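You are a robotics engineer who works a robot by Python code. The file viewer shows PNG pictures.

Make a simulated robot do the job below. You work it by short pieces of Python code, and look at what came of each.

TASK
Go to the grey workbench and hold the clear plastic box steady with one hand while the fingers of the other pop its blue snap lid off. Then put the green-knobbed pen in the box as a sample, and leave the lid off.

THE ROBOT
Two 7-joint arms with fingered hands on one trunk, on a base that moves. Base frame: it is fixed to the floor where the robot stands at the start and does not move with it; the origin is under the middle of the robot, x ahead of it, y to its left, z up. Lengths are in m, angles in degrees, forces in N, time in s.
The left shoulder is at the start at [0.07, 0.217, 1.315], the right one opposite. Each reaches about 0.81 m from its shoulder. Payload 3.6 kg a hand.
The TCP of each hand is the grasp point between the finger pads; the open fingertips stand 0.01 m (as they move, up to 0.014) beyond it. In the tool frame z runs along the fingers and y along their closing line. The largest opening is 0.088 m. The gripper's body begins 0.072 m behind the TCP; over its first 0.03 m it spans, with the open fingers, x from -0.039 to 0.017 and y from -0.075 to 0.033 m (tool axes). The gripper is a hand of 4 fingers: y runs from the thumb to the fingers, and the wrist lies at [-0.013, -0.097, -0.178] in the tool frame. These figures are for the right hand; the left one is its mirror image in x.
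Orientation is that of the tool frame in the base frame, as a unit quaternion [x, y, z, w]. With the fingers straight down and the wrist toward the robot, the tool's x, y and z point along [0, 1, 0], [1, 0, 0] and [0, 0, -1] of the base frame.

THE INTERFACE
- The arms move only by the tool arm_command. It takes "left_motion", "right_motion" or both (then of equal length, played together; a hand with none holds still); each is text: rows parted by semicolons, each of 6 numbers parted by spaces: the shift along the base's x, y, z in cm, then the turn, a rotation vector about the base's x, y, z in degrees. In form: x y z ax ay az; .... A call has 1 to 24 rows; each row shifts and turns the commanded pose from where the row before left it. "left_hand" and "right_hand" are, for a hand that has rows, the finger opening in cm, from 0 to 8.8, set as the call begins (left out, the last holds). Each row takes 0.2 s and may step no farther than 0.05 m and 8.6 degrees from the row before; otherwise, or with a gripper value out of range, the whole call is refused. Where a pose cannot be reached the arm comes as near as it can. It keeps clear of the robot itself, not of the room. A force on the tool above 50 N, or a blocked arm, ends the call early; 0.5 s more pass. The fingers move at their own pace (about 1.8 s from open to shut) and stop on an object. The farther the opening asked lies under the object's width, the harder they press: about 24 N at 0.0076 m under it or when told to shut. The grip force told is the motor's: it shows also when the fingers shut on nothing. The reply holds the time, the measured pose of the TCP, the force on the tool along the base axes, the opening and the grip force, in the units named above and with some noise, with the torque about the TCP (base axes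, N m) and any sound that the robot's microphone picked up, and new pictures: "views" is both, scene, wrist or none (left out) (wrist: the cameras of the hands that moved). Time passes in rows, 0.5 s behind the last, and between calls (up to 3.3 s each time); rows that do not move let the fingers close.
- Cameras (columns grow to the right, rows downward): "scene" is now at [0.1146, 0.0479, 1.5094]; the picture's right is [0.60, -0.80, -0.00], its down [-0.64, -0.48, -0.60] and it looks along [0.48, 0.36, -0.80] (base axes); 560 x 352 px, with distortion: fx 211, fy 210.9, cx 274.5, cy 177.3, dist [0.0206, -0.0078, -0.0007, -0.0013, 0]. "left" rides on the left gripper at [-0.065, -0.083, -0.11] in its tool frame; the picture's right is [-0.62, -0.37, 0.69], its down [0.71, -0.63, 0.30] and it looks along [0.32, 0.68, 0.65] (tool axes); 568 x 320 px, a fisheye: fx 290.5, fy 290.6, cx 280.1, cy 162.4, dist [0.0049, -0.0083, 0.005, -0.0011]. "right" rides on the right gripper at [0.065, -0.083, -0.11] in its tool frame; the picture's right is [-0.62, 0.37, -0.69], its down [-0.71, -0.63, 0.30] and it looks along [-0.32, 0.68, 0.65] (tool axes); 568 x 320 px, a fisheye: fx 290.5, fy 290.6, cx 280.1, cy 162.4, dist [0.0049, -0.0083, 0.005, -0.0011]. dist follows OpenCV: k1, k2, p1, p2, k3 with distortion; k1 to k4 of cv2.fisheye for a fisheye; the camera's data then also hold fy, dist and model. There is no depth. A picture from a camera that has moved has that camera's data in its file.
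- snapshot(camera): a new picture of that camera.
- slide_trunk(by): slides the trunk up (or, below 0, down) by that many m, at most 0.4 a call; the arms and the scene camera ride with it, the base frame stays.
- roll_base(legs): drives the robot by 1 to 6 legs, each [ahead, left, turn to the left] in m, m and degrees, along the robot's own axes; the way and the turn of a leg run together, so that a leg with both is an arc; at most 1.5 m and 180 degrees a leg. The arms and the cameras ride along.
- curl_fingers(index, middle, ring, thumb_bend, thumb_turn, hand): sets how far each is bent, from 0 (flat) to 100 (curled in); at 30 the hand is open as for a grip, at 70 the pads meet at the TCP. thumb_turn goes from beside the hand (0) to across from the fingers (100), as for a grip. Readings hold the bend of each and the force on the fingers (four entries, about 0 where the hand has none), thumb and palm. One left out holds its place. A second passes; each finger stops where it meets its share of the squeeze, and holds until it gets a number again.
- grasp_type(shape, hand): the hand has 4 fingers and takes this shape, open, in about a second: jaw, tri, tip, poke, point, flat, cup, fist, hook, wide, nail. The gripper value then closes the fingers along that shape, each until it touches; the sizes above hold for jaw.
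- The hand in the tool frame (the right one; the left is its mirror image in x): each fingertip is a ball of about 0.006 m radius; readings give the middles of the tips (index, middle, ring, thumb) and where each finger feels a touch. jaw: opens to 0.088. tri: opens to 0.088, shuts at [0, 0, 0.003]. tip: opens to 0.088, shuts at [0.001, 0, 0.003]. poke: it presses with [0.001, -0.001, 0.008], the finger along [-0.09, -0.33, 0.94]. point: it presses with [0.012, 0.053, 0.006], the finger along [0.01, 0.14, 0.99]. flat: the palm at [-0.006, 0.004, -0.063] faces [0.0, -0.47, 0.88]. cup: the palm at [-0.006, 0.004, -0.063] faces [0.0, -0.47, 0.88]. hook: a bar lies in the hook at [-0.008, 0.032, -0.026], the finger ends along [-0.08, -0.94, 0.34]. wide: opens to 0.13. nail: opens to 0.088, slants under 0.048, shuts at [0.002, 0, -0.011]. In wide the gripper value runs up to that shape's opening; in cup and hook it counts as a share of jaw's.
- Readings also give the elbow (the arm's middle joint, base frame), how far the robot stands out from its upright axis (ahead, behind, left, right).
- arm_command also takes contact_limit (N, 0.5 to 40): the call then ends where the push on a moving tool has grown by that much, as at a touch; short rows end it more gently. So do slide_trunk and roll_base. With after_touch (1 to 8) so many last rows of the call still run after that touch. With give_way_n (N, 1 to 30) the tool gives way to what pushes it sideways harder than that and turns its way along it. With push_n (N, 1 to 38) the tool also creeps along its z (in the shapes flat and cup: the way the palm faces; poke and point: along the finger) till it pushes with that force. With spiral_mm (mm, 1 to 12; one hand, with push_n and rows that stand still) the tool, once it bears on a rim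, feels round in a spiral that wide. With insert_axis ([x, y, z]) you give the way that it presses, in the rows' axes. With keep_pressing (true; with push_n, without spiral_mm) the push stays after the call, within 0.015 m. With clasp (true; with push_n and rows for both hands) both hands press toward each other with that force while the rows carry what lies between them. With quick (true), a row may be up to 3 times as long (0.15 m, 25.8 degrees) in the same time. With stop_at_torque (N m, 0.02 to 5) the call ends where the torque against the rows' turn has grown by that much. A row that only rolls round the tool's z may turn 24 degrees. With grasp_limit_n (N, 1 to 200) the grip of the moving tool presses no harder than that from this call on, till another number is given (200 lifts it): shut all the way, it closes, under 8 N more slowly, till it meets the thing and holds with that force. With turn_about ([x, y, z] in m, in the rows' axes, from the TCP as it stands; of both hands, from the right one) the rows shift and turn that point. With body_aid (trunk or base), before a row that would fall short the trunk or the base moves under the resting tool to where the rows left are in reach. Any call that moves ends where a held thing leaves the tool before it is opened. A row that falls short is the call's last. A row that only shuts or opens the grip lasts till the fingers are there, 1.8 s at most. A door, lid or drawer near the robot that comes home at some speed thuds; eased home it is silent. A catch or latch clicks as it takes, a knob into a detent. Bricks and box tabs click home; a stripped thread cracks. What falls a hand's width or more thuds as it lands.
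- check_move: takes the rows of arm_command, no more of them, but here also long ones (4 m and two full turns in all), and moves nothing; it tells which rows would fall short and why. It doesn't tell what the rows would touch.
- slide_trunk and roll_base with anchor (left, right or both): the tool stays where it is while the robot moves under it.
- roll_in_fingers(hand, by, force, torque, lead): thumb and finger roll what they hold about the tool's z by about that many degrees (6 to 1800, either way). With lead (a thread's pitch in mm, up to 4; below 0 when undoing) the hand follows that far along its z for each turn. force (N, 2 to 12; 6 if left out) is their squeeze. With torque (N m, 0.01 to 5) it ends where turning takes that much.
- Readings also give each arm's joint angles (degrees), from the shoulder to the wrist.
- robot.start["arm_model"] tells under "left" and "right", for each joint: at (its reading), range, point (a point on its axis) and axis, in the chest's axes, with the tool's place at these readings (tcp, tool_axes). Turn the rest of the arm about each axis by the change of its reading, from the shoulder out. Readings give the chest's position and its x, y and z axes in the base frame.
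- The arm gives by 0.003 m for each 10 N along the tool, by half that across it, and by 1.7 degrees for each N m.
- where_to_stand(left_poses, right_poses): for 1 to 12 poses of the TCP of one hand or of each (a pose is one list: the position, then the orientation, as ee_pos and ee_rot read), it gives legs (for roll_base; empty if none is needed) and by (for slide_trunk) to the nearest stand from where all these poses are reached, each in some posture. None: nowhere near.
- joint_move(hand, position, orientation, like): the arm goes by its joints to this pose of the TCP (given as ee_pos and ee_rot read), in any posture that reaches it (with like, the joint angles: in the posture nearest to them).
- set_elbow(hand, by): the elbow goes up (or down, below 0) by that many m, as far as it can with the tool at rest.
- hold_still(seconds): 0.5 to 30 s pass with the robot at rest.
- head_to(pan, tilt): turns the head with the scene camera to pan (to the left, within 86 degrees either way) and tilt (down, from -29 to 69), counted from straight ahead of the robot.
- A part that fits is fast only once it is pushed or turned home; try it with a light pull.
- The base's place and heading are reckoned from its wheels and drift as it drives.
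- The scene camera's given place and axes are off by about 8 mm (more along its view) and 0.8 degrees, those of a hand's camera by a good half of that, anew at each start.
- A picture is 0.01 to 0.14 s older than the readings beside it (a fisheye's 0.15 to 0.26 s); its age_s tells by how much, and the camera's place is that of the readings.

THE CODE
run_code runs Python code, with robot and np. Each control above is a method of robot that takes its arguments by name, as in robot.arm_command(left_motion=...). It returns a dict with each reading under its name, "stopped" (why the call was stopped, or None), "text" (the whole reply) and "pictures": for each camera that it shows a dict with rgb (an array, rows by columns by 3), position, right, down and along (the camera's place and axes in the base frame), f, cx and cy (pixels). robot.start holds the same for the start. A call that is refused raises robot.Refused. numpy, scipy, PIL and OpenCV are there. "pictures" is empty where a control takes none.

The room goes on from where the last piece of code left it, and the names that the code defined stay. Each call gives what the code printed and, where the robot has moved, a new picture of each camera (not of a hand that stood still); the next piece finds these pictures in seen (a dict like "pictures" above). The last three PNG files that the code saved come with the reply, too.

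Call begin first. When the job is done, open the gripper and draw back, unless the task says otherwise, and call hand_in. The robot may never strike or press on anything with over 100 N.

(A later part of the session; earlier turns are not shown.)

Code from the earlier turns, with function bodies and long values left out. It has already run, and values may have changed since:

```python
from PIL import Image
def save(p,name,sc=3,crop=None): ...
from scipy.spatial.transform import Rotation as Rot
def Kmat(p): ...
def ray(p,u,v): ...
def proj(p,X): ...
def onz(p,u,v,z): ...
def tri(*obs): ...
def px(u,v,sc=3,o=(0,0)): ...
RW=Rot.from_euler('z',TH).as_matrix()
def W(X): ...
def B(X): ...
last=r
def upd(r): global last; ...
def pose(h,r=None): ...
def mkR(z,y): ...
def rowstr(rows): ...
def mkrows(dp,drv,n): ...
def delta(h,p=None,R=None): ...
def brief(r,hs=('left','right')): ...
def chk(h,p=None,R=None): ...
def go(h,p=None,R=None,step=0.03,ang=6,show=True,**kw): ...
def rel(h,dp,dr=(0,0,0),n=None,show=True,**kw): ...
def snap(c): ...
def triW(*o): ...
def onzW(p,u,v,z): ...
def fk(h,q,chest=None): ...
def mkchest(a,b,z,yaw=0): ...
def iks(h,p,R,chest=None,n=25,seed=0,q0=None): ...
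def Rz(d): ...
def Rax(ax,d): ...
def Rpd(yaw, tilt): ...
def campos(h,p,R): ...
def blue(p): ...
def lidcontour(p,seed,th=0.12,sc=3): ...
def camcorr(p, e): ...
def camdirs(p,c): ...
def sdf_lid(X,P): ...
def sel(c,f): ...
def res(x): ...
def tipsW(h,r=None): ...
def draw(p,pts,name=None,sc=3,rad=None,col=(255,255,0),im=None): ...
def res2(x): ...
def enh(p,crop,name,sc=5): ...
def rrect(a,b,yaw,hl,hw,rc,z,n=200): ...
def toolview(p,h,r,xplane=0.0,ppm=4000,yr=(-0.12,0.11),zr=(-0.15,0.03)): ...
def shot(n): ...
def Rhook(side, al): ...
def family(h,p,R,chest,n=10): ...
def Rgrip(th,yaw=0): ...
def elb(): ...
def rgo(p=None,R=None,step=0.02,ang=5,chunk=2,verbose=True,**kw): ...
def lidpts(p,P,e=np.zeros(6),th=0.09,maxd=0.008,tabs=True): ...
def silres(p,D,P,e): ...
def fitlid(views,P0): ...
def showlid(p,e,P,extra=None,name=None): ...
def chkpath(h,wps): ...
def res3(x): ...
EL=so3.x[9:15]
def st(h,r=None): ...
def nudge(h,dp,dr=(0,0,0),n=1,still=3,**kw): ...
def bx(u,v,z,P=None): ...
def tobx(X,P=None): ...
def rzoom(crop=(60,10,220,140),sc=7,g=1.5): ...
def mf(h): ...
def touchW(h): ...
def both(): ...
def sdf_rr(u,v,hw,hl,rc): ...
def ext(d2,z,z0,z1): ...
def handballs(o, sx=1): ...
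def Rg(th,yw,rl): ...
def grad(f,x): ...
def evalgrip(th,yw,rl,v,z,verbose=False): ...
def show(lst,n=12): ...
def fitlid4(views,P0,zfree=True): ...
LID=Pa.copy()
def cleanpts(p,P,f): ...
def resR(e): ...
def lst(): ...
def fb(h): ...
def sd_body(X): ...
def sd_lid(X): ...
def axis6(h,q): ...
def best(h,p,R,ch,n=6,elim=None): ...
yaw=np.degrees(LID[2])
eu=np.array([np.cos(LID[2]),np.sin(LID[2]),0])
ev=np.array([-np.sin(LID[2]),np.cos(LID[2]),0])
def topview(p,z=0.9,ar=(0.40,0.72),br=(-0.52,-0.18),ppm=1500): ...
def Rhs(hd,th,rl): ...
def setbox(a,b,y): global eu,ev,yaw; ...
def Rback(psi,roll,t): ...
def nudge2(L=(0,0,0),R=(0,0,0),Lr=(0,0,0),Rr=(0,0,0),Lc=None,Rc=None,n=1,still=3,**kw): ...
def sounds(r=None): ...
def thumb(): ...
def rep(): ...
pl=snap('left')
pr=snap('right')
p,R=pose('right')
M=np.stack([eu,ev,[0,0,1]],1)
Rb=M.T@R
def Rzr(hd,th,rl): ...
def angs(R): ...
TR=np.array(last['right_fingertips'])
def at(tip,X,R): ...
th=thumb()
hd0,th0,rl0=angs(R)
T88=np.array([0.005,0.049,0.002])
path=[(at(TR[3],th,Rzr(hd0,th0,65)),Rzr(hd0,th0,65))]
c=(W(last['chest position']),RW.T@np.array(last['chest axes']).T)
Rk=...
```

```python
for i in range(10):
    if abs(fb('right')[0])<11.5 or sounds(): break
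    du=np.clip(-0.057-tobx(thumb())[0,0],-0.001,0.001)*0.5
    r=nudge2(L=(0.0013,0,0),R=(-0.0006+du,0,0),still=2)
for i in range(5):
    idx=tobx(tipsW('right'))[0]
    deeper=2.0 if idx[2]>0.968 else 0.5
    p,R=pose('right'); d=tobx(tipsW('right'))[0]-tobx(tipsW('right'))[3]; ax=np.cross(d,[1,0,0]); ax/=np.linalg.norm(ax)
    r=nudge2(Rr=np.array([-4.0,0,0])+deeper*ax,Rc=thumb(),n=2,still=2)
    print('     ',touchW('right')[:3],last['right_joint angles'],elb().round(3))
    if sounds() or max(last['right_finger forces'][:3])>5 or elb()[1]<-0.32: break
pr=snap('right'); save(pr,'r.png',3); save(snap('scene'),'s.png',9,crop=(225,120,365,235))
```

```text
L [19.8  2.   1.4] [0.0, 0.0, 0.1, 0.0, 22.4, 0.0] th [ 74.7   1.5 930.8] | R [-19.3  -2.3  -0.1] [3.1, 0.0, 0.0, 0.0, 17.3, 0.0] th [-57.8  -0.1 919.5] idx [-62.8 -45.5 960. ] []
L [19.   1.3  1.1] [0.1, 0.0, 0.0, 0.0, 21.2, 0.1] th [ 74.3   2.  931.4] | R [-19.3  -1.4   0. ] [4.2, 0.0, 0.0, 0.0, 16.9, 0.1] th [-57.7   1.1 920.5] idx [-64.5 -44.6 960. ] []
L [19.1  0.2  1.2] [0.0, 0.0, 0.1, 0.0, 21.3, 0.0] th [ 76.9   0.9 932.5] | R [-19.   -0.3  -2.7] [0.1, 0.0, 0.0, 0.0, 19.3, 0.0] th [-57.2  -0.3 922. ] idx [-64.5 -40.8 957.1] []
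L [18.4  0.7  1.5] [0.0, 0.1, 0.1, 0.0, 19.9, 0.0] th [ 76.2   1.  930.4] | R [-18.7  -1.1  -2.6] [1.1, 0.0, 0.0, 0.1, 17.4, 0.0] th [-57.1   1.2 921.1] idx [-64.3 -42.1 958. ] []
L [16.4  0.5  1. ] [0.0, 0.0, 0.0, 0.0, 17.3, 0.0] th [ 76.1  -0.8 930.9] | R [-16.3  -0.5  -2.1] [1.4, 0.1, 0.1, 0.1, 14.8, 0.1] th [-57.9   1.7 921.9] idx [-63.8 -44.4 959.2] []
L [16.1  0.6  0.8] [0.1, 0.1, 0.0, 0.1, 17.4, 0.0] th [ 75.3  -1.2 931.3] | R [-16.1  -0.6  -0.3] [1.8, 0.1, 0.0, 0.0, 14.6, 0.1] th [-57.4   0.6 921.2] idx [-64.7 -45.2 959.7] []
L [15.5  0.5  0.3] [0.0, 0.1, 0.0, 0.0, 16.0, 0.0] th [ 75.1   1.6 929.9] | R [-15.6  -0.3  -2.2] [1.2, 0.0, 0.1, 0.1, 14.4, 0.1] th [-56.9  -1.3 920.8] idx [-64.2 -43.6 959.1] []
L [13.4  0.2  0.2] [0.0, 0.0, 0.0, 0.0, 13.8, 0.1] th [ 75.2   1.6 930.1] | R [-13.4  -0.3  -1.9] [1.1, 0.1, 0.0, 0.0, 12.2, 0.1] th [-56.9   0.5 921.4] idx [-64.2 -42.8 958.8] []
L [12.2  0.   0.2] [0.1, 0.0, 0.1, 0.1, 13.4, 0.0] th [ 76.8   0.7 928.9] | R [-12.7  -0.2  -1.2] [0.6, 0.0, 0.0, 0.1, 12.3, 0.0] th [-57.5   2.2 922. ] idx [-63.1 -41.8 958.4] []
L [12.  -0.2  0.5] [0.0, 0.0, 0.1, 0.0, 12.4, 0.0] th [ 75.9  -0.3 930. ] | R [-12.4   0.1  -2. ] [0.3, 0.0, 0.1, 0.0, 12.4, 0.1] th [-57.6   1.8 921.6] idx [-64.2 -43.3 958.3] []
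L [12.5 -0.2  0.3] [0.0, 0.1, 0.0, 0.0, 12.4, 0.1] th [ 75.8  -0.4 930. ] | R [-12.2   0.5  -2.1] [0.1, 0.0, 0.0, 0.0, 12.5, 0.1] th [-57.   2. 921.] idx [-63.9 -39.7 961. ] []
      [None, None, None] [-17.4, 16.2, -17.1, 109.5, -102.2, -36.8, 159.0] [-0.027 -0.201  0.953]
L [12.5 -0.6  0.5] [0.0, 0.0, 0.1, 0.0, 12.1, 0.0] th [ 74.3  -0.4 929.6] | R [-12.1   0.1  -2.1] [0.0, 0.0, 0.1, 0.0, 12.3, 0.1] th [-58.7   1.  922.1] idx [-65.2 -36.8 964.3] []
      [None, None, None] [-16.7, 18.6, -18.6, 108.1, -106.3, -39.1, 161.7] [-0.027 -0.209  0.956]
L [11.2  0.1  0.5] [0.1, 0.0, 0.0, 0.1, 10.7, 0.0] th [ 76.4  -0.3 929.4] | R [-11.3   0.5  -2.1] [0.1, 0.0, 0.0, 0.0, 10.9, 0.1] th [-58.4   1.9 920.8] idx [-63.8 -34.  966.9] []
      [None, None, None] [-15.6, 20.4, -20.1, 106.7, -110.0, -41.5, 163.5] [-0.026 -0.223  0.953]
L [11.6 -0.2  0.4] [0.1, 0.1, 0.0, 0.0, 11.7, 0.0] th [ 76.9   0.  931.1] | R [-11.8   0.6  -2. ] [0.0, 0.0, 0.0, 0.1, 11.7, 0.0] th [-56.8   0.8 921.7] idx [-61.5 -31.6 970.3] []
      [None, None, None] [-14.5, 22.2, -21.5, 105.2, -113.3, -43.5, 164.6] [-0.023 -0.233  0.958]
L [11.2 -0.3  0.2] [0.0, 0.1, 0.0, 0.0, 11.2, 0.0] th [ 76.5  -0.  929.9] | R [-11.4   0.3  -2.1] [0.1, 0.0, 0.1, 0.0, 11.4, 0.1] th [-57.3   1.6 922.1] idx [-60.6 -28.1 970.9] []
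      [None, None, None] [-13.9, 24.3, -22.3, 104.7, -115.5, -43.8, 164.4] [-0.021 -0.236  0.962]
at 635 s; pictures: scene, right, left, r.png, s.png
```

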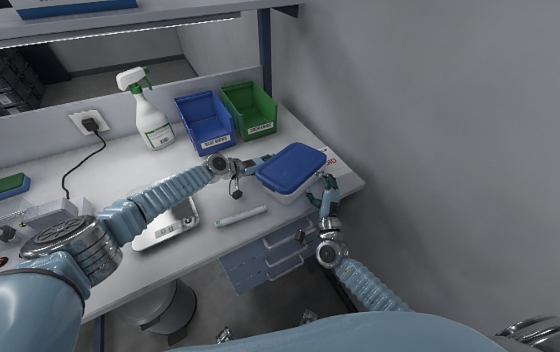

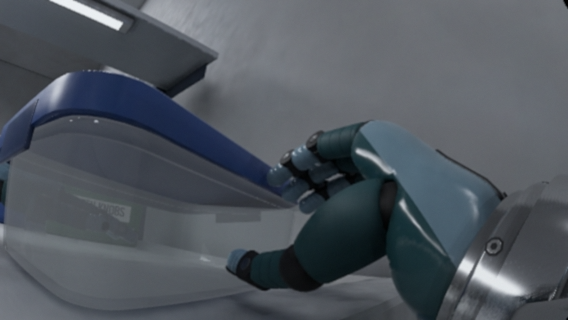

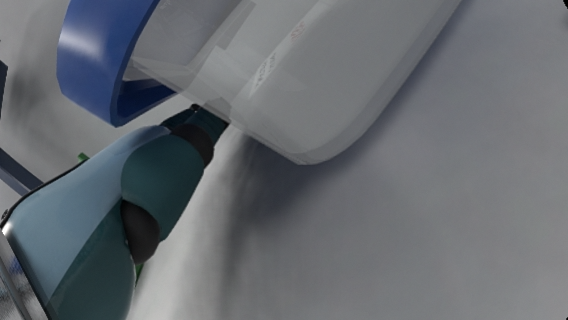

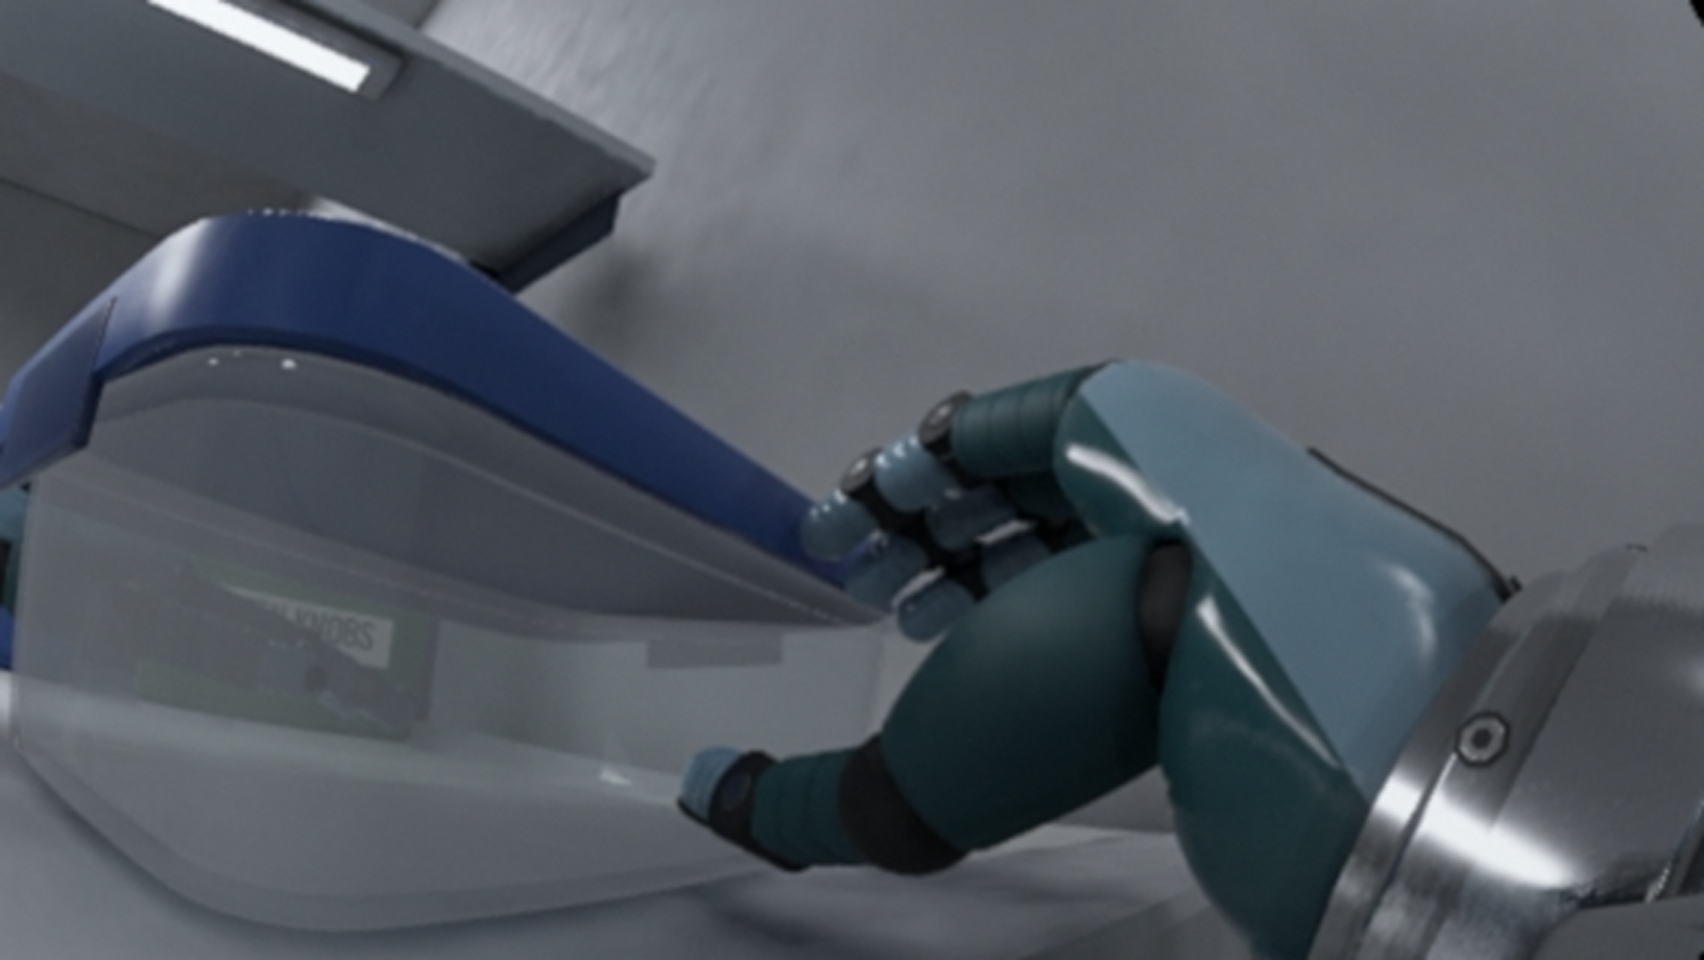

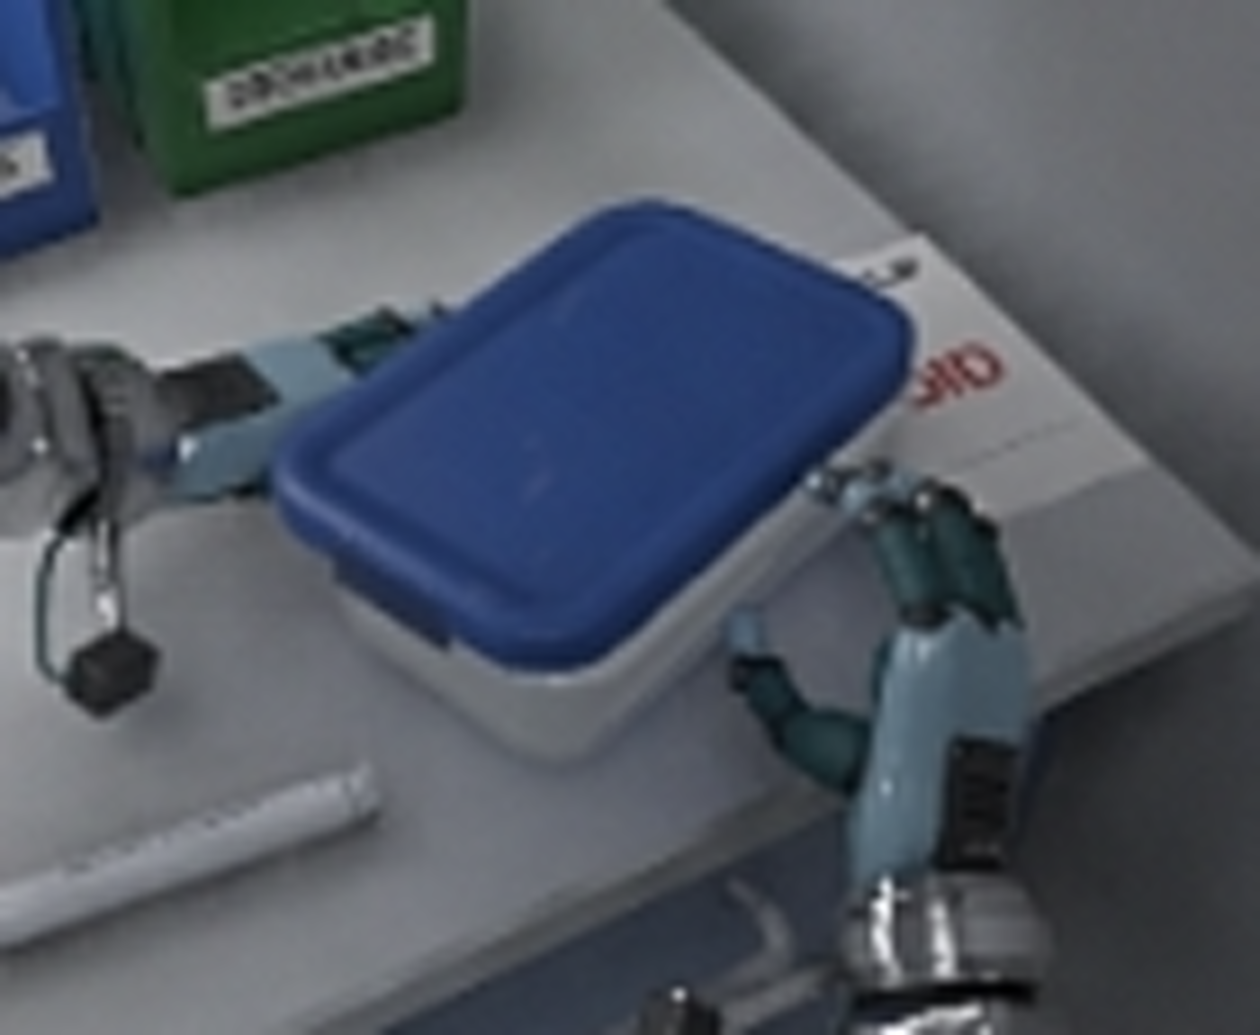

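```python
ps=snap('scene')
im=topview(ps,ar=(0.38,0.98),br=(-0.5,0.35),ppm=1400); Image.fromarray(im).save('t.png')
for ch in [(0.045,0.076,1.218,-17.9),(0.045,0.076,1.29,-17.9)]:
    c=mkchest(*ch); print('chest',ch)
    for nm,p,R in [('pick',bx(0.10,0.085,0.962),Rz(yaw)@Rhook(1,78)),('place',np.array([0.71,-0.03,0.95]),Rz(15)@Rhook(1,75)),('place2',np.array([0.70,-0.03,0.95]),Rz(0)@Rhook(1,75))]:
        f=family('left',p,R,c,8); print('  ',nm,p.round(3),[(int(m),q.astype(int).tolist(),e.tolist()) for m,q,e,w in f][:3],f[0][3] if f else None,'cam',campos('left',p,R).round(3))
    for nm,p,R in [('pickR',bx(-0.01,0,0.995),Rpd(yaw,70)),('placeR',np.array([0.64,-0.065,0.965]),Rpd(5,66)),('placeR2',np.array([0.64,-0.065,0.95]),Rpd(5,50))]:
        f=family('right',p,R,c,8); print('  ',nm,p.round(3),[(int(m),q.astype(int).tolist(),e.tolist()) for m,q,e,w in f][:2],f[0][3] if f else None,'cam',campos('right',p,R).round(3))
```

```text
chest (0.045, 0.076, 1.218, -17.9)
   pick [ 0.598 -0.115  0.962] [(37, [43, 28, -52, 96, -127, 61, -4], [0.389, 0.311, 1.043]), (14, [20, -9, -12, 96, 21, -84, 145], [0.278, 0.179, 0.971]), (13, [102, 30, -126, 96, 83, -19, -159], [0.452, 0.295, 1.255])] [0.535 0.026 1.094] cam [ 0.63  -0.008  1.066]
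   place [ 0.71 -0.03  0.95] [(61, [66, 38, -75, 72, -88, 51, -33], [0.432, 0.335, 1.13]), (61, [65, 38, -73, 72, -89, 52, -33], [0.431, 0.335, 1.127]), (39, [87, 38, -108, 72, -62, 37, -38], [0.448, 0.329, 1.196])] [0.66  0.108 1.09 ] cam [0.751 0.069 1.059]
   place2 [ 0.7  -0.03  0.95] [(58, [72, 35, -82, 62, -70, 56, -57], [0.441, 0.32, 1.147]), (58, [74, 35, -85, 62, -68, 55, -58], [0.443, 0.32, 1.152]), (52, [63, 33, -65, 62, -84, 63, -56], [0.432, 0.314, 1.116])] [0.687 0.117 1.09 ] cam [0.765 0.055 1.059]
   pickR [ 0.523 -0.231  0.995] [(40, [11, 54, -38, 104, 42, 29, 7], [0.032, -0.374, 1.049]), (40, [7, 51, -32, 104, 33, 27, 13], [0.026, -0.361, 1.035])] [ 0.338 -0.309  0.965] cam [ 0.377 -0.214  0.955]
   placeR [ 0.64  -0.065  0.965] [(32, [18, 9, -42, 85, -104, -20, 120], [0.137, -0.208, 0.961]), (9, [5, -14, -17, 85, 138, -10, -148], [0.116, -0.099, 0.954])] [ 0.44  -0.095  0.949] cam [ 0.501 -0.012  0.934]
   placeR2 [ 0.64  -0.065  0.95 ] [(44, [34, 21, -61, 91, -43, -33, 83], [0.175, -0.276, 1.005]), (43, [32, 20, -58, 91, -42, -31, 80], [0.171, -0.27, 0.999])] [ 0.443 -0.095  0.99 ] cam [ 0.497 -0.012  0.957]
chest (0.045, 0.076, 1.29, -17.9)
   pick [ 0.598 -0.115  0.962] [(34, [36, 26, -52, 89, -130, 54, -10], [0.368, 0.304, 1.091]), (9, [80, 32, -111, 89, 69, -24, -163], [0.449, 0.303, 1.238]), (6, [76, 33, -106, 89, 68, -27, -166], [0.445, 0.309, 1.224])] [0.535 0.026 1.094] cam [ 0.63  -0.008  1.066]
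   place [ 0.71 -0.03  0.95] [(56, [60, 33, -76, 63, -86, 45, -41], [0.426, 0.316, 1.174]), (55, [55, 32, -65, 63, -94, 49, -41], [0.417, 0.313, 1.156]), (55, [56, 32, -67, 63, -93, 48, -41], [0.419, 0.314, 1.16])] [0.66  0.108 1.09 ] cam [0.751 0.069 1.059]
   place2 [ 0.7  -0.03  0.95] [(50, [60, 28, -69, 52, -79, 57, -65], [0.427, 0.293, 1.169]), (50, [67, 30, -85, 52, 114, -52, 113], [0.437, 0.295, 1.192]), (50, [72, 30, -97, 52, -55, 48, -70], [0.443, 0.293, 1.209])] [0.687 0.117 1.09 ] cam [0.765 0.055 1.059]
   pickR [ 0.523 -0.231  0.995] [(54, [15, 49, -49, 90, 39, 39, 7], [0.05, -0.36, 1.105]), (54, [13, 48, -46, 90, 36, 39, 9], [0.047, -0.356, 1.1])] [ 0.338 -0.309  0.965] cam [ 0.377 -0.214  0.955]
   placeR [ 0.64  -0.065  0.965] [(33, [24, 11, -54, 70, -113, -33, 139], [0.158, -0.222, 1.045]), (27, [16, 4, -40, 70, 43, 26, -30], [0.139, -0.184, 1.03])] [ 0.44  -0.095  0.949] cam [ 0.501 -0.012  0.934]
   placeR2 [ 0.64  -0.065  0.95 ] [(27, [15, 4, -36, 79, 109, 12, -97], [0.133, -0.182, 1.028]), (25, [14, 2, -35, 79, -71, -10, 81], [0.132, -0.175, 1.026])] [ 0.443 -0.095  0.99 ] cam [ 0.497 -0.012  0.957]
at 635 s; pictures: t.png
```

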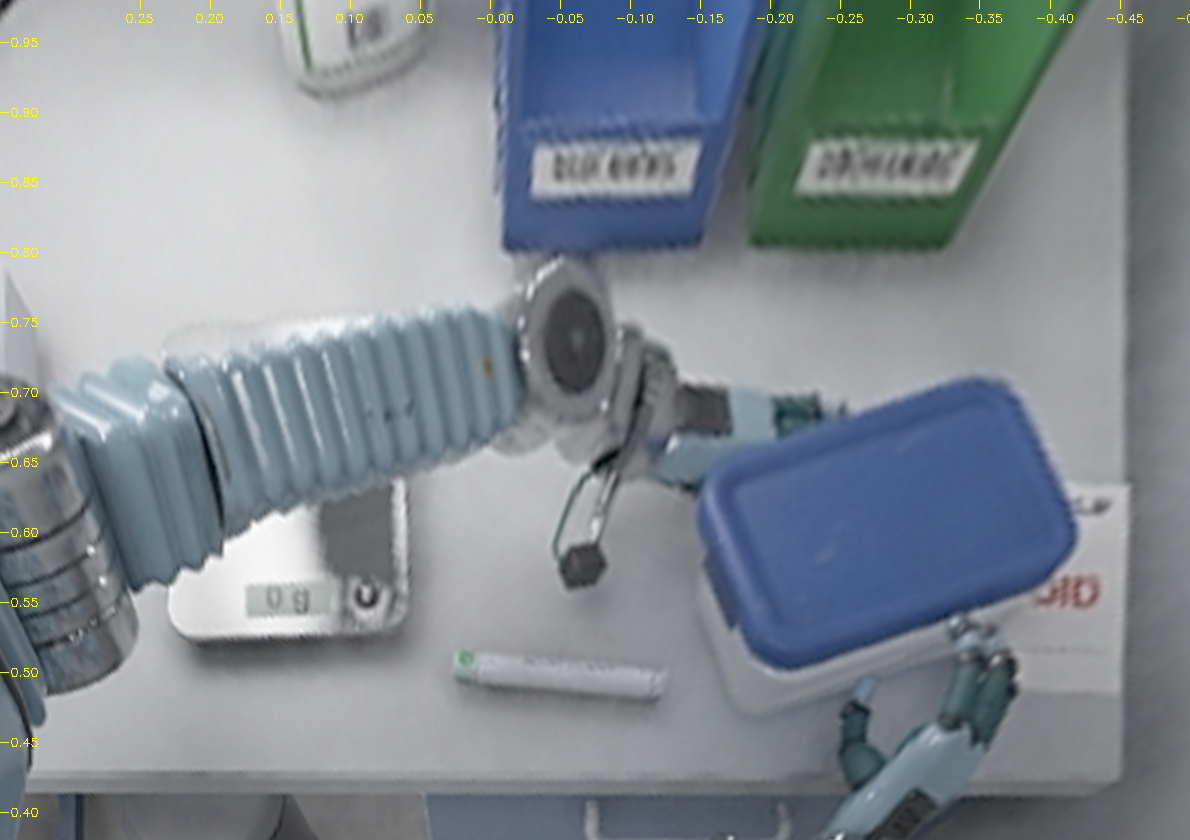

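View /workdir/runs/start0/t.png

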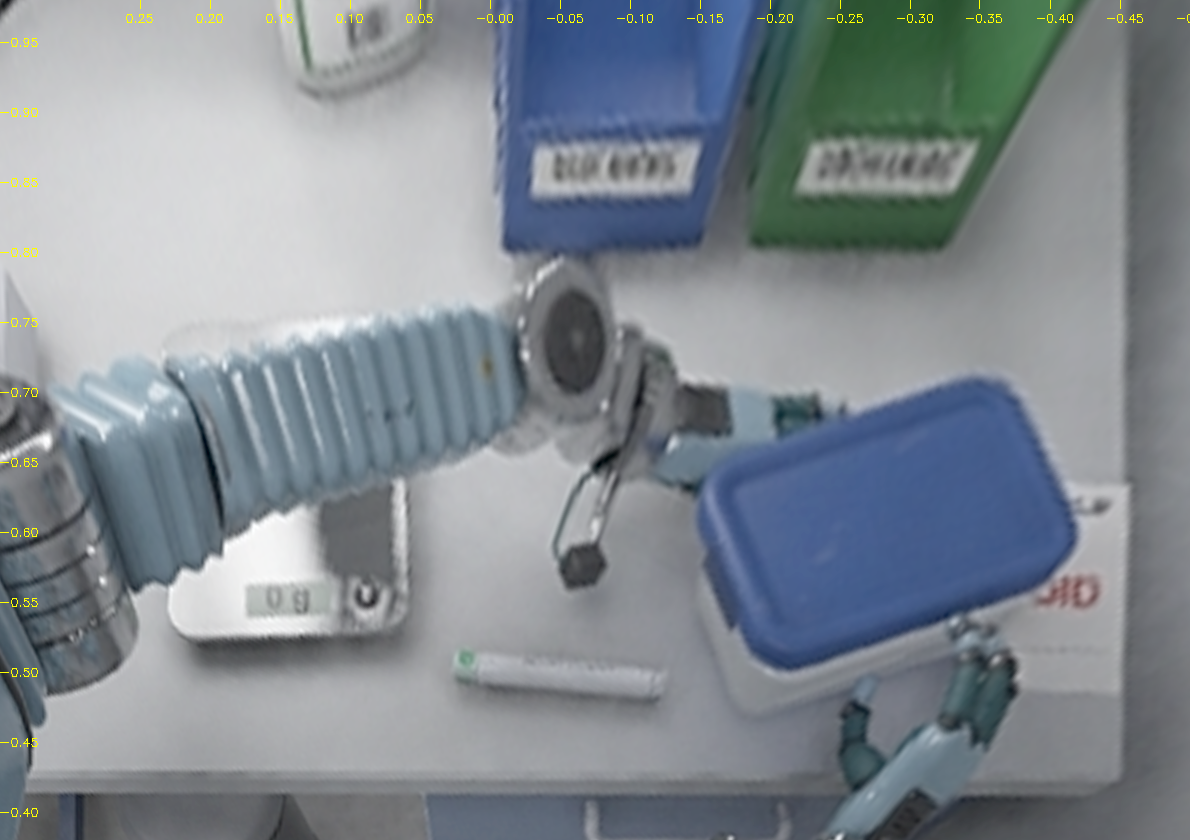

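```python
for i in range(14):
    if abs(fb('right')[0])<0.6 and last['left_finger forces'][4]<0.4: break
    du=np.clip(-0.057-tobx(thumb())[0,0],-0.001,0.001)*0.5
    r=nudge2(L=(0.0015,0,0),R=(-0.0005+du,0,0),still=2)
    if sounds(): break
r=nudge2(L=(0.012,0,-0.002),R=(-0.012,0,0),n=3,still=1)
r=nudge2(L=(0.02,0.005,0),R=(-0.03,0,0.005),n=4,still=2)
print(last['left_fingertips'],tobx(tipsW('left')))
pl=snap('left'); pr=snap('right'); save(pl,'l.png',2); save(pr,'r.png',3); save(snap('scene'),'s.png',9,crop=(225,120,365,235))
```

```text
L [11.2  0.1  0.5] [0.0, 0.1, 0.0, 0.0, 11.1, 0.0] th [ 76.3   1.2 930.5] | R [-10.9  -0.3  -2.1] [0.2, 0.1, 0.0, 0.1, 11.0, 0.0] th [-57.1   2.1 921.4] idx [-60.5 -28.  971. ] []
L [10.2 -0.3  0.5] [0.1, 0.0, 0.0, 0.0, 9.6, 0.0] th [ 75.6  -0.6 930.3] | R [-9.9  0.1 -1.7] [0.0, 0.0, 0.0, 0.0, 9.7, 0.1] th [-56.5   2.6 921.1] idx [-60.2 -27.  970.9] []
L [ 8.  -0.1 -0.2] [0.1, 0.0, 0.0, 0.0, 8.2, 0.1] th [ 76.3  -1.4 927.8] | R [-8.4  0.6 -1.5] [0.1, 0.1, 0.0, 0.0, 8.3, 0.0] th [-58.4   3.  922.2] idx [-61.4 -27.9 972.8] []
L [ 7.8 -0.3 -0.1] [0.0, 0.0, 0.0, 0.0, 7.6, 0.0] th [ 75.7   0.1 927.8] | R [-7.8  0.3 -1.2] [0.0, 0.0, 0.0, 0.1, 7.8, 0.1] th [-58.1   3.  922.3] idx [-61.1 -27.9 972.8] []
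L [ 6.9 -0.5 -0.3] [0.0, 0.1, 0.0, 0.0, 6.6, 0.0] th [ 77.8  -0.1 928.3] | R [-6.9  0.5 -1.4] [0.0, 0.0, 0.0, 0.0, 6.8, 0.0] th [-56.8   2.  922.5] idx [-60.9 -27.9 973. ] []
L [ 5.7 -0.1 -0.2] [0.0, 0.1, 0.1, 0.0, 5.5, 0.0] th [ 75.4   2.3 929.3] | R [-5.3  0.4 -1. ] [0.0, 0.0, 0.0, 0.1, 5.7, 0.0] th [-57.2   1.6 923.5] idx [-61.1 -27.7 973. ] []
L [ 3.5 -0.5 -0.6] [0.0, 0.0, 0.0, 0.0, 3.7, 0.0] th [ 75.4   0.5 928.8] | R [-3.6  0.2 -1.4] [0.1, 0.0, 0.0, 0.1, 3.7, 0.0] th [-56.9   1.6 922.9] idx [-61.  -28.1 973.2] []
L [ 3.2 -0.2 -0.6] [0.1, 0.0, 0.0, 0.1, 3.3, 0.0] th [ 77.6   1.  928. ] | R [-3.   0.6 -1. ] [0.0, 0.0, 0.1, 0.1, 3.3, 0.0] th [-56.5   1.9 923.7] idx [-59.2 -28.1 973.4] []
L [ 2.9 -0.2 -0.5] [0.0, 0.0, 0.0, 0.0, 2.7, 0.0] th [ 76.5   2.6 929.1] | R [-2.4  0.1 -1.1] [0.1, 0.1, 0.1, 0.0, 2.8, 0.0] th [-55.7   2.1 923.1] idx [-59.8 -28.  973.7] []
L [ 1.6 -0.1  0. ] [0.0, 0.0, 0.1, 0.0, 1.9, 0.0] th [ 76.9   4.3 926.5] | R [-1.9  0.2 -0.4] [0.0, 0.0, 0.1, 0.0, 2.0, 0.0] th [-57.5   1.3 923.9] idx [-61.6 -28.6 973.2] []
L [0.9 0.  0.1] [0.1, 0.1, 0.1, 0.0, 2.2, 0.0] th [ 79.1   3.3 925.5] | R [-0.8 -0.1  0.1] [0.0, 0.1, 0.1, 0.0, 1.8, 0.0] th [-56.    1.8 924.7] idx [-61.4 -28.6 973.5] []
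L [2.3 0.1 0.2] [0.0, 0.0, 0.0, 0.1, 1.9, 0.1] th [ 75.6   3.1 927.2] | R [-1.5  0.2 -0.3] [0.1, 0.1, 0.1, 0.0, 1.6, 0.0] th [-58.5   1.3 921.9] idx [-62.5 -28.1 972.8] []
L [ 1.5 -0.  -0.6] [0.1, 0.1, 0.0, 0.0, 0.7, 0.1] th [ 74.9   5.  926.6] | R [-1.6  0.1  0. ] [0.0, 0.2, 0.0, 0.1, 0.9, 0.0] th [-57.4   1.5 922.8] idx [-62.5 -28.1 973. ] []
L [-0.1  0.3  0.3] [0.0, 0.1, 0.0, 0.0, 0.0, 0.1] th [ 75.9   4.2 927.2] | R [-0.4 -0.  -0.5] [0.0, 0.0, 0.1, 0.0, 0.0, 0.1] th [-57.4   1.6 922.8] idx [-62.6 -28.1 973. ] []
L [-0.1  0.6  0.2] [0.0, 0.0, 0.0, 0.0, 0.1, 0.0] th [ 88.6   4.1 925.2] | R [-0.4 -0.4  0.5] [0.0, 0.0, 0.1, 0.1, 0.0, 0.0] th [-69.9   2.  923.1] idx [-75.1 -27.6 973.3] []
L [0.2 0.2 0.1] [0.1, 0.0, 0.1, 0.0, 0.0, 0.0] th [108.8   8.4 925. ] | R [ 0.5  0.2 -0.2] [0.0, 0.0, 0.0, 0.0, 0.0, 0.0] th [-99.5   2.4 928.6] idx [-104.7  -27.3  978.8] []
[[-0.0105, 0.0801, -0.0209], [0.0091, 0.0885, -0.0169], [0.0282, 0.0821, -0.0197], [-0.0337, 0.0482, -0.0402]] [[ 0.1231 -0.0326  0.9191]
 [ 0.1402 -0.0461  0.9186]
 [ 0.1603 -0.0436  0.9188]
 [ 0.1088  0.0084  0.925 ]]
at 651 s; pictures: scene, right, left, l.png, r.png, s.png
```

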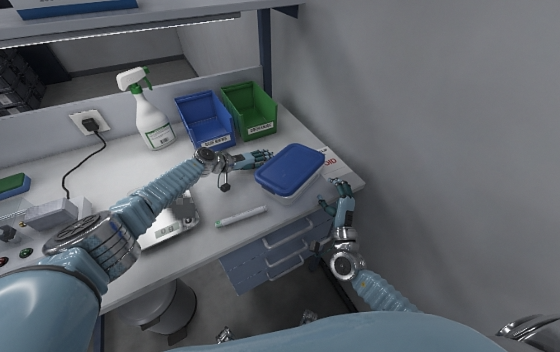

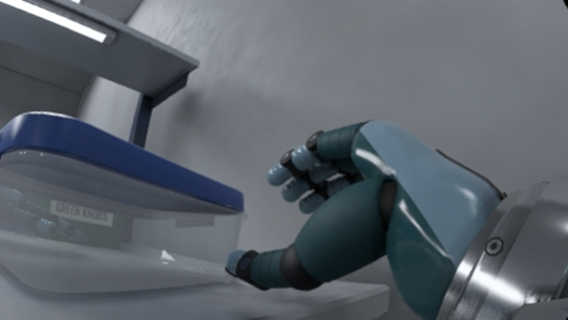

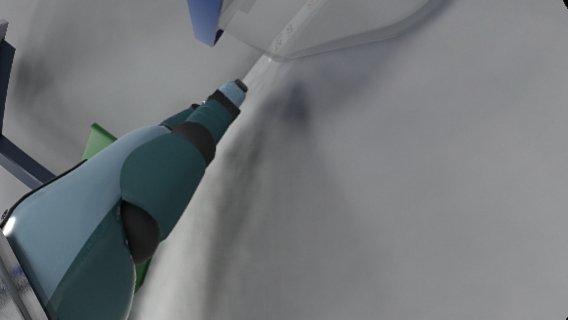

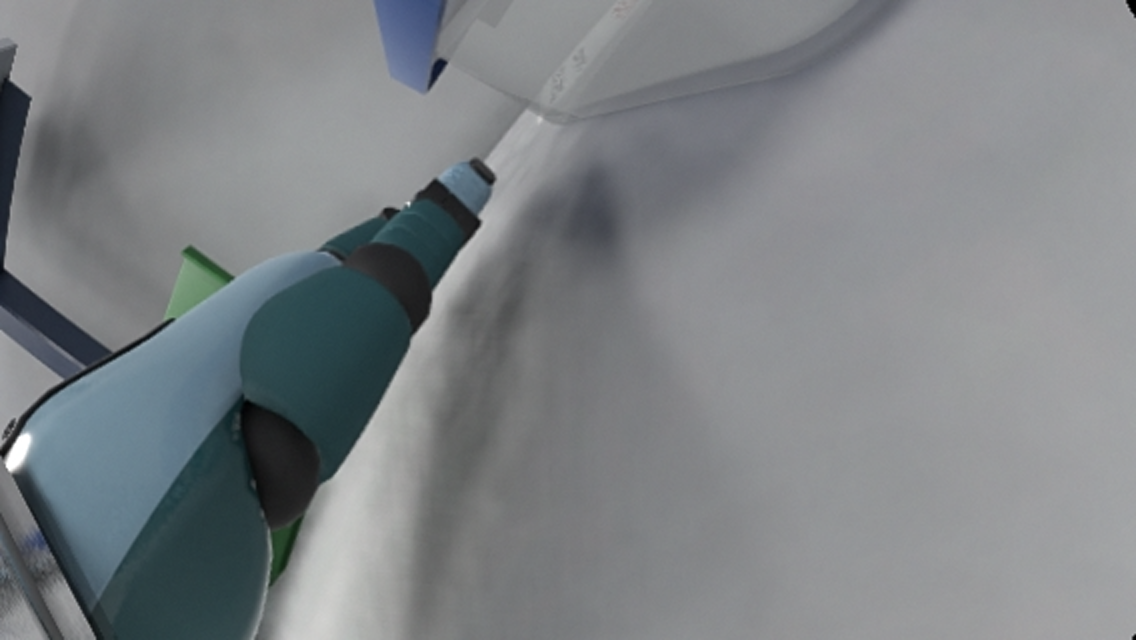

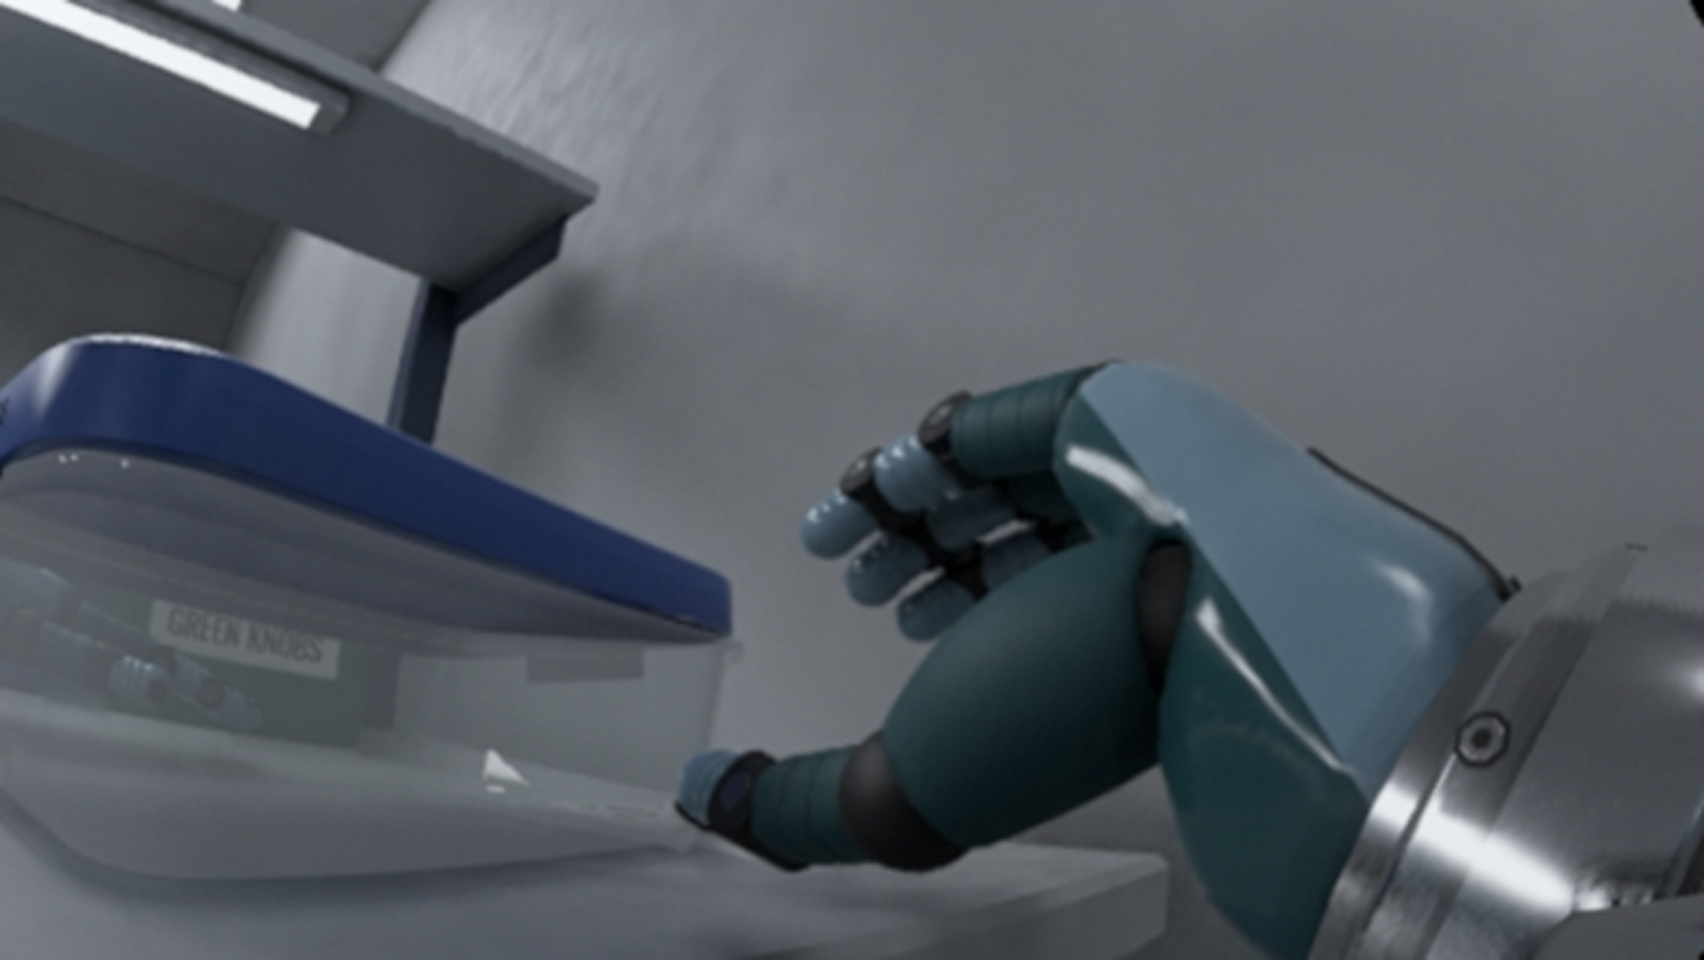

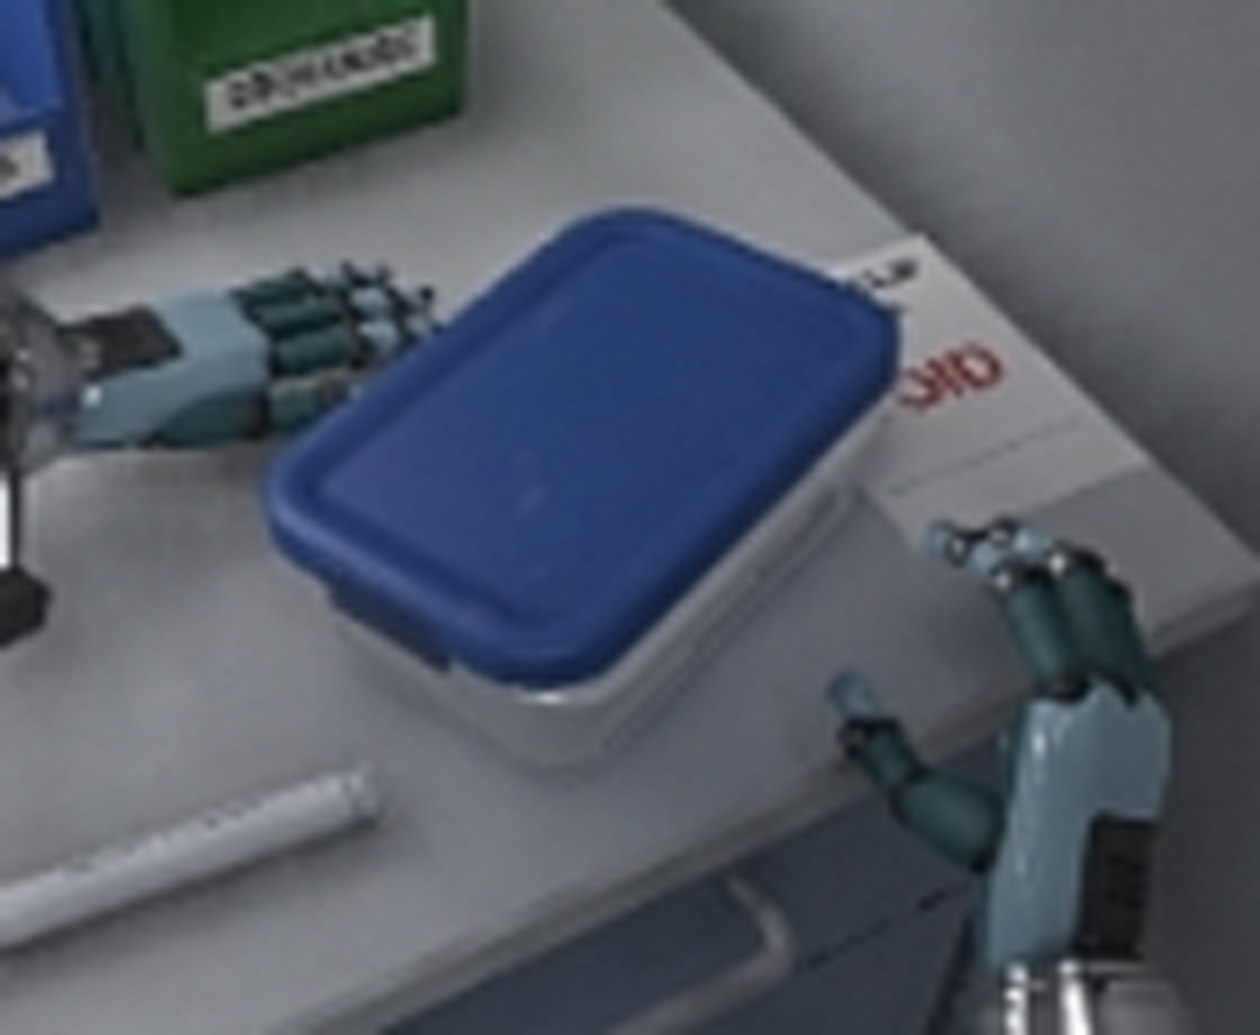

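```python
setbox(0.532+0.008*np.cos(0.337),-0.228+0.008*np.sin(0.337),0.337)
r=rel('left',[0.0,0.02,0.03],n=2,show=False)
r=upd(robot.slide_trunk(by=0.06)); print(W(r['chest position']),r['stopped'])
r=upd(robot.grasp_type(shape='jaw',hand='left'))
p,R=pose('left'); print(p)
r=go('left',np.array([0.63,-0.05,1.03]),R,left_hand=4.0)
Rmid=Rz(yaw-15)@Rgrip(38); RU=Rz(yaw)@Rhook(1,76)
chkpath('left',[(np.array([0.63,-0.05,1.03]),Rmid),(np.array([0.61,-0.05,1.03]),RU),(bx(0.092,0.13,0.962),RU),(bx(0.092,0.085,0.962),RU)])
RR=Rpd(yaw,28)
chkpath('right',[(bx(-0.11,0,1.03),RR),(bx(-0.09,0,0.965),RR),(bx(-0.045,0,0.965),RR)])
c=(W(last['chest position']),RW.T@np.array(last['chest axes']).T)
f=family('right',bx(-0.05,0,0.965),RR,c,14); print([(int(m),q.astype(int).tolist(),float(e[1])) for m,q,e,w in f])
print(last['right_joint angles'],elb())
```

```text
[0.0461 0.0755 1.2745] None
[ 0.6608 -0.1304  0.9587]
left p [ 0.6314 -0.0511  1.0305] z [ 0.04 -0.37 -0.93] y [ 0.1  -0.92  0.37] F [-0.4 -0.  -0.1] open 0.0375 grip 0.0 ff [0.0, 0.0, 0.0, 0.0, 0.1, 0.0]
    q [72.0, 44.6, -83.9, 84.0, -59.1, 33.5, 128.0] elb [0.427 0.362 1.212] bend [54.0, 52.0, 52.0, 54.0, 100.0]
   > left joints allow a turn about the tool's z of: [100.0, -10.0]
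   > stops so far: 1
every row is in reach
left fingertips at the last pose, as now bent (base frame): [[0.566, 0.233, 0.938], [0.557, 0.222, 0.936], [0.545, 0.213, 0.936], [0.571, 0.223, 0.984]]
every row is in reach
right fingertips at the last pose, as now bent (base frame): [[0.561, 0.092, 0.976], [0.572, 0.083, 0.976], [0.583, 0.074, 0.979], [0.533, 0.048, 0.948]]
[(32, [17, 62, -41, 112, 53, -17, 3], -0.397), (32, [44, 69, -74, 112, 21, -9, 47], -0.419), (32, [-4, 17, 1, 112, 55, -52, -39], -0.234), (32, [38, 69, -66, 112, 31, -10, 34], -0.416), (32, [8, 55, -29, 112, 59, -23, -8], -0.377), (29, [-3, 6, 6, 112, 51, -60, -46], -0.189), (4, [3, -19, 21, 112, 39, -75, -63], -0.091), (4, [23, 65, -49, 112, -132, 14, -168], -0.405)]
[-22.6, 29.1, -18.2, 111.7, -115.6, -45.7, 167.2] [-0.0631 -0.2515  1.039 ]
at 656 s; pictures: scene, right, left
```

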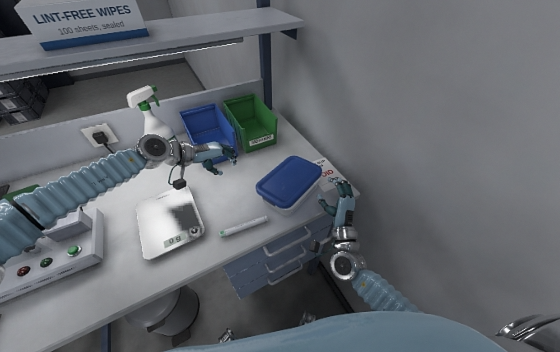

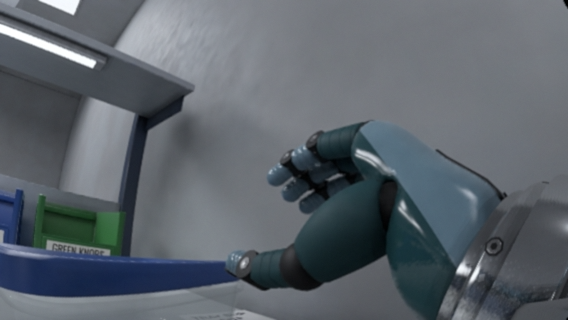

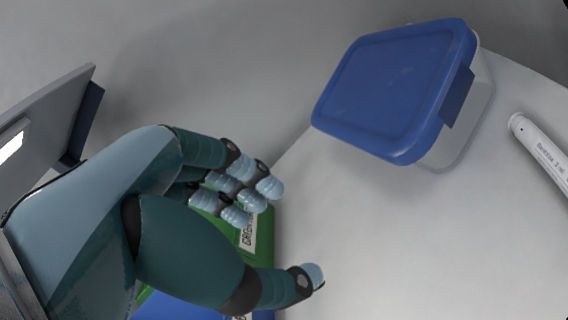

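```python
PLtop=snap('left'); P1=fitlid4([(PLtop,EL)],np.r_[LID[0]+0.01,LID[1]+0.003,LID[2:6],LID[6]+0.005,LID[7]+0.005,LID[8]]); print(tobx([P1[0],P1[1],0]))
r=rgo(bx(-0.115,0.01,1.03),Rpd(yaw-12,45),chunk=1,ang=6)
r=rgo(bx(-0.11,0.0,1.03),RR,chunk=1,ang=5,right_hand=3.4)
r=go('left',np.array([0.63,-0.05,1.03]),Rmid)
r=go('left',np.array([0.61,-0.05,1.03]),RU)
```

```text
lid [ 0.548  -0.2325  0.384   0.0034] rms mm 2.10063267573116 78
[[ 0.0056 -0.0095  0.    ]]
elbow b: [-0.262, -0.274, -0.28, -0.291, -0.298, -0.296, -0.287, -0.252, -0.231, -0.237]
right p [ 0.4284 -0.2543  1.0303] z [ 0.7   0.1  -0.71] y [0.7  0.09 0.71] F [-0.5  0.3 -0.6] open 0.0462 grip 0.0 ff [0.1, 0.1, 0.0, 0.1, 0.0, 0.1]
    q [-27.9, 24.8, 7.8, 131.1, -117.3, 25.3, 144.4] elb [-0.077 -0.237  1.045] bend [50.0, 49.0, 49.0, 49.0, 100.0]
   > right joints allow a turn about the tool's z of: [20.0, -250.0]
   > stops so far: 1
elbow b: [-0.249, -0.261, -0.273, -0.29, -0.305]
right p [ 0.4361 -0.2619  1.0295] z [ 0.45  0.15 -0.88] y [0.83 0.29 0.47] F [-0.3 -0.6  0.4] open 0.0338 grip 0.1 ff [0.0, 0.0, 0.1, 0.1, 0.0, 0.1]
    q [-14.4, 36.6, 7.0, 126.7, -115.7, 47.7, 153.7] elb [-0.035 -0.305  1.057] bend [54.0, 55.0, 54.0, 54.0, 100.0]
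   > right joints allow a turn about the tool's z of: [30.0, -280.0]
   > stops so far: 1
left p [ 0.6302 -0.0506  1.0315] z [ 0.06 -0.78 -0.62] y [ 1.    0.08 -0.  ] F [-0.1  0.6 -0.1] open 0.0398 grip 0.2 ff [0.0, 0.1, 0.2, 0.0, 0.0, 0.1]
    q [90.6, 47.3, -115.1, 106.4, 11.1, -33.2, 153.6] elb [0.435 0.375 1.264] bend [52.0, 52.0, 52.0, 52.0, 100.0]
   > left joints allow a turn about the tool's z of: [40.0, -150.0]
   > stops so far: 1
left p [ 0.6095 -0.0506  1.0286] z [ 0.32 -0.91 -0.25] y [-0.08  0.23 -0.97] F [ 0.9 -0.1  0. ] open 0.0398 grip 0.1 ff [0.0, 0.0, 0.0, 0.0, 0.0, 0.1]
    q [40.3, 39.3, -47.6, 102.5, 60.3, -63.5, 172.1] elb [0.383 0.362 1.118] bend [52.0, 52.0, 52.0, 52.0, 100.0]
   > left joints allow a turn about the tool's z of: [120.0, -40.0]
   > stops so far: 1
at 674 s; pictures: scene, right, left
```

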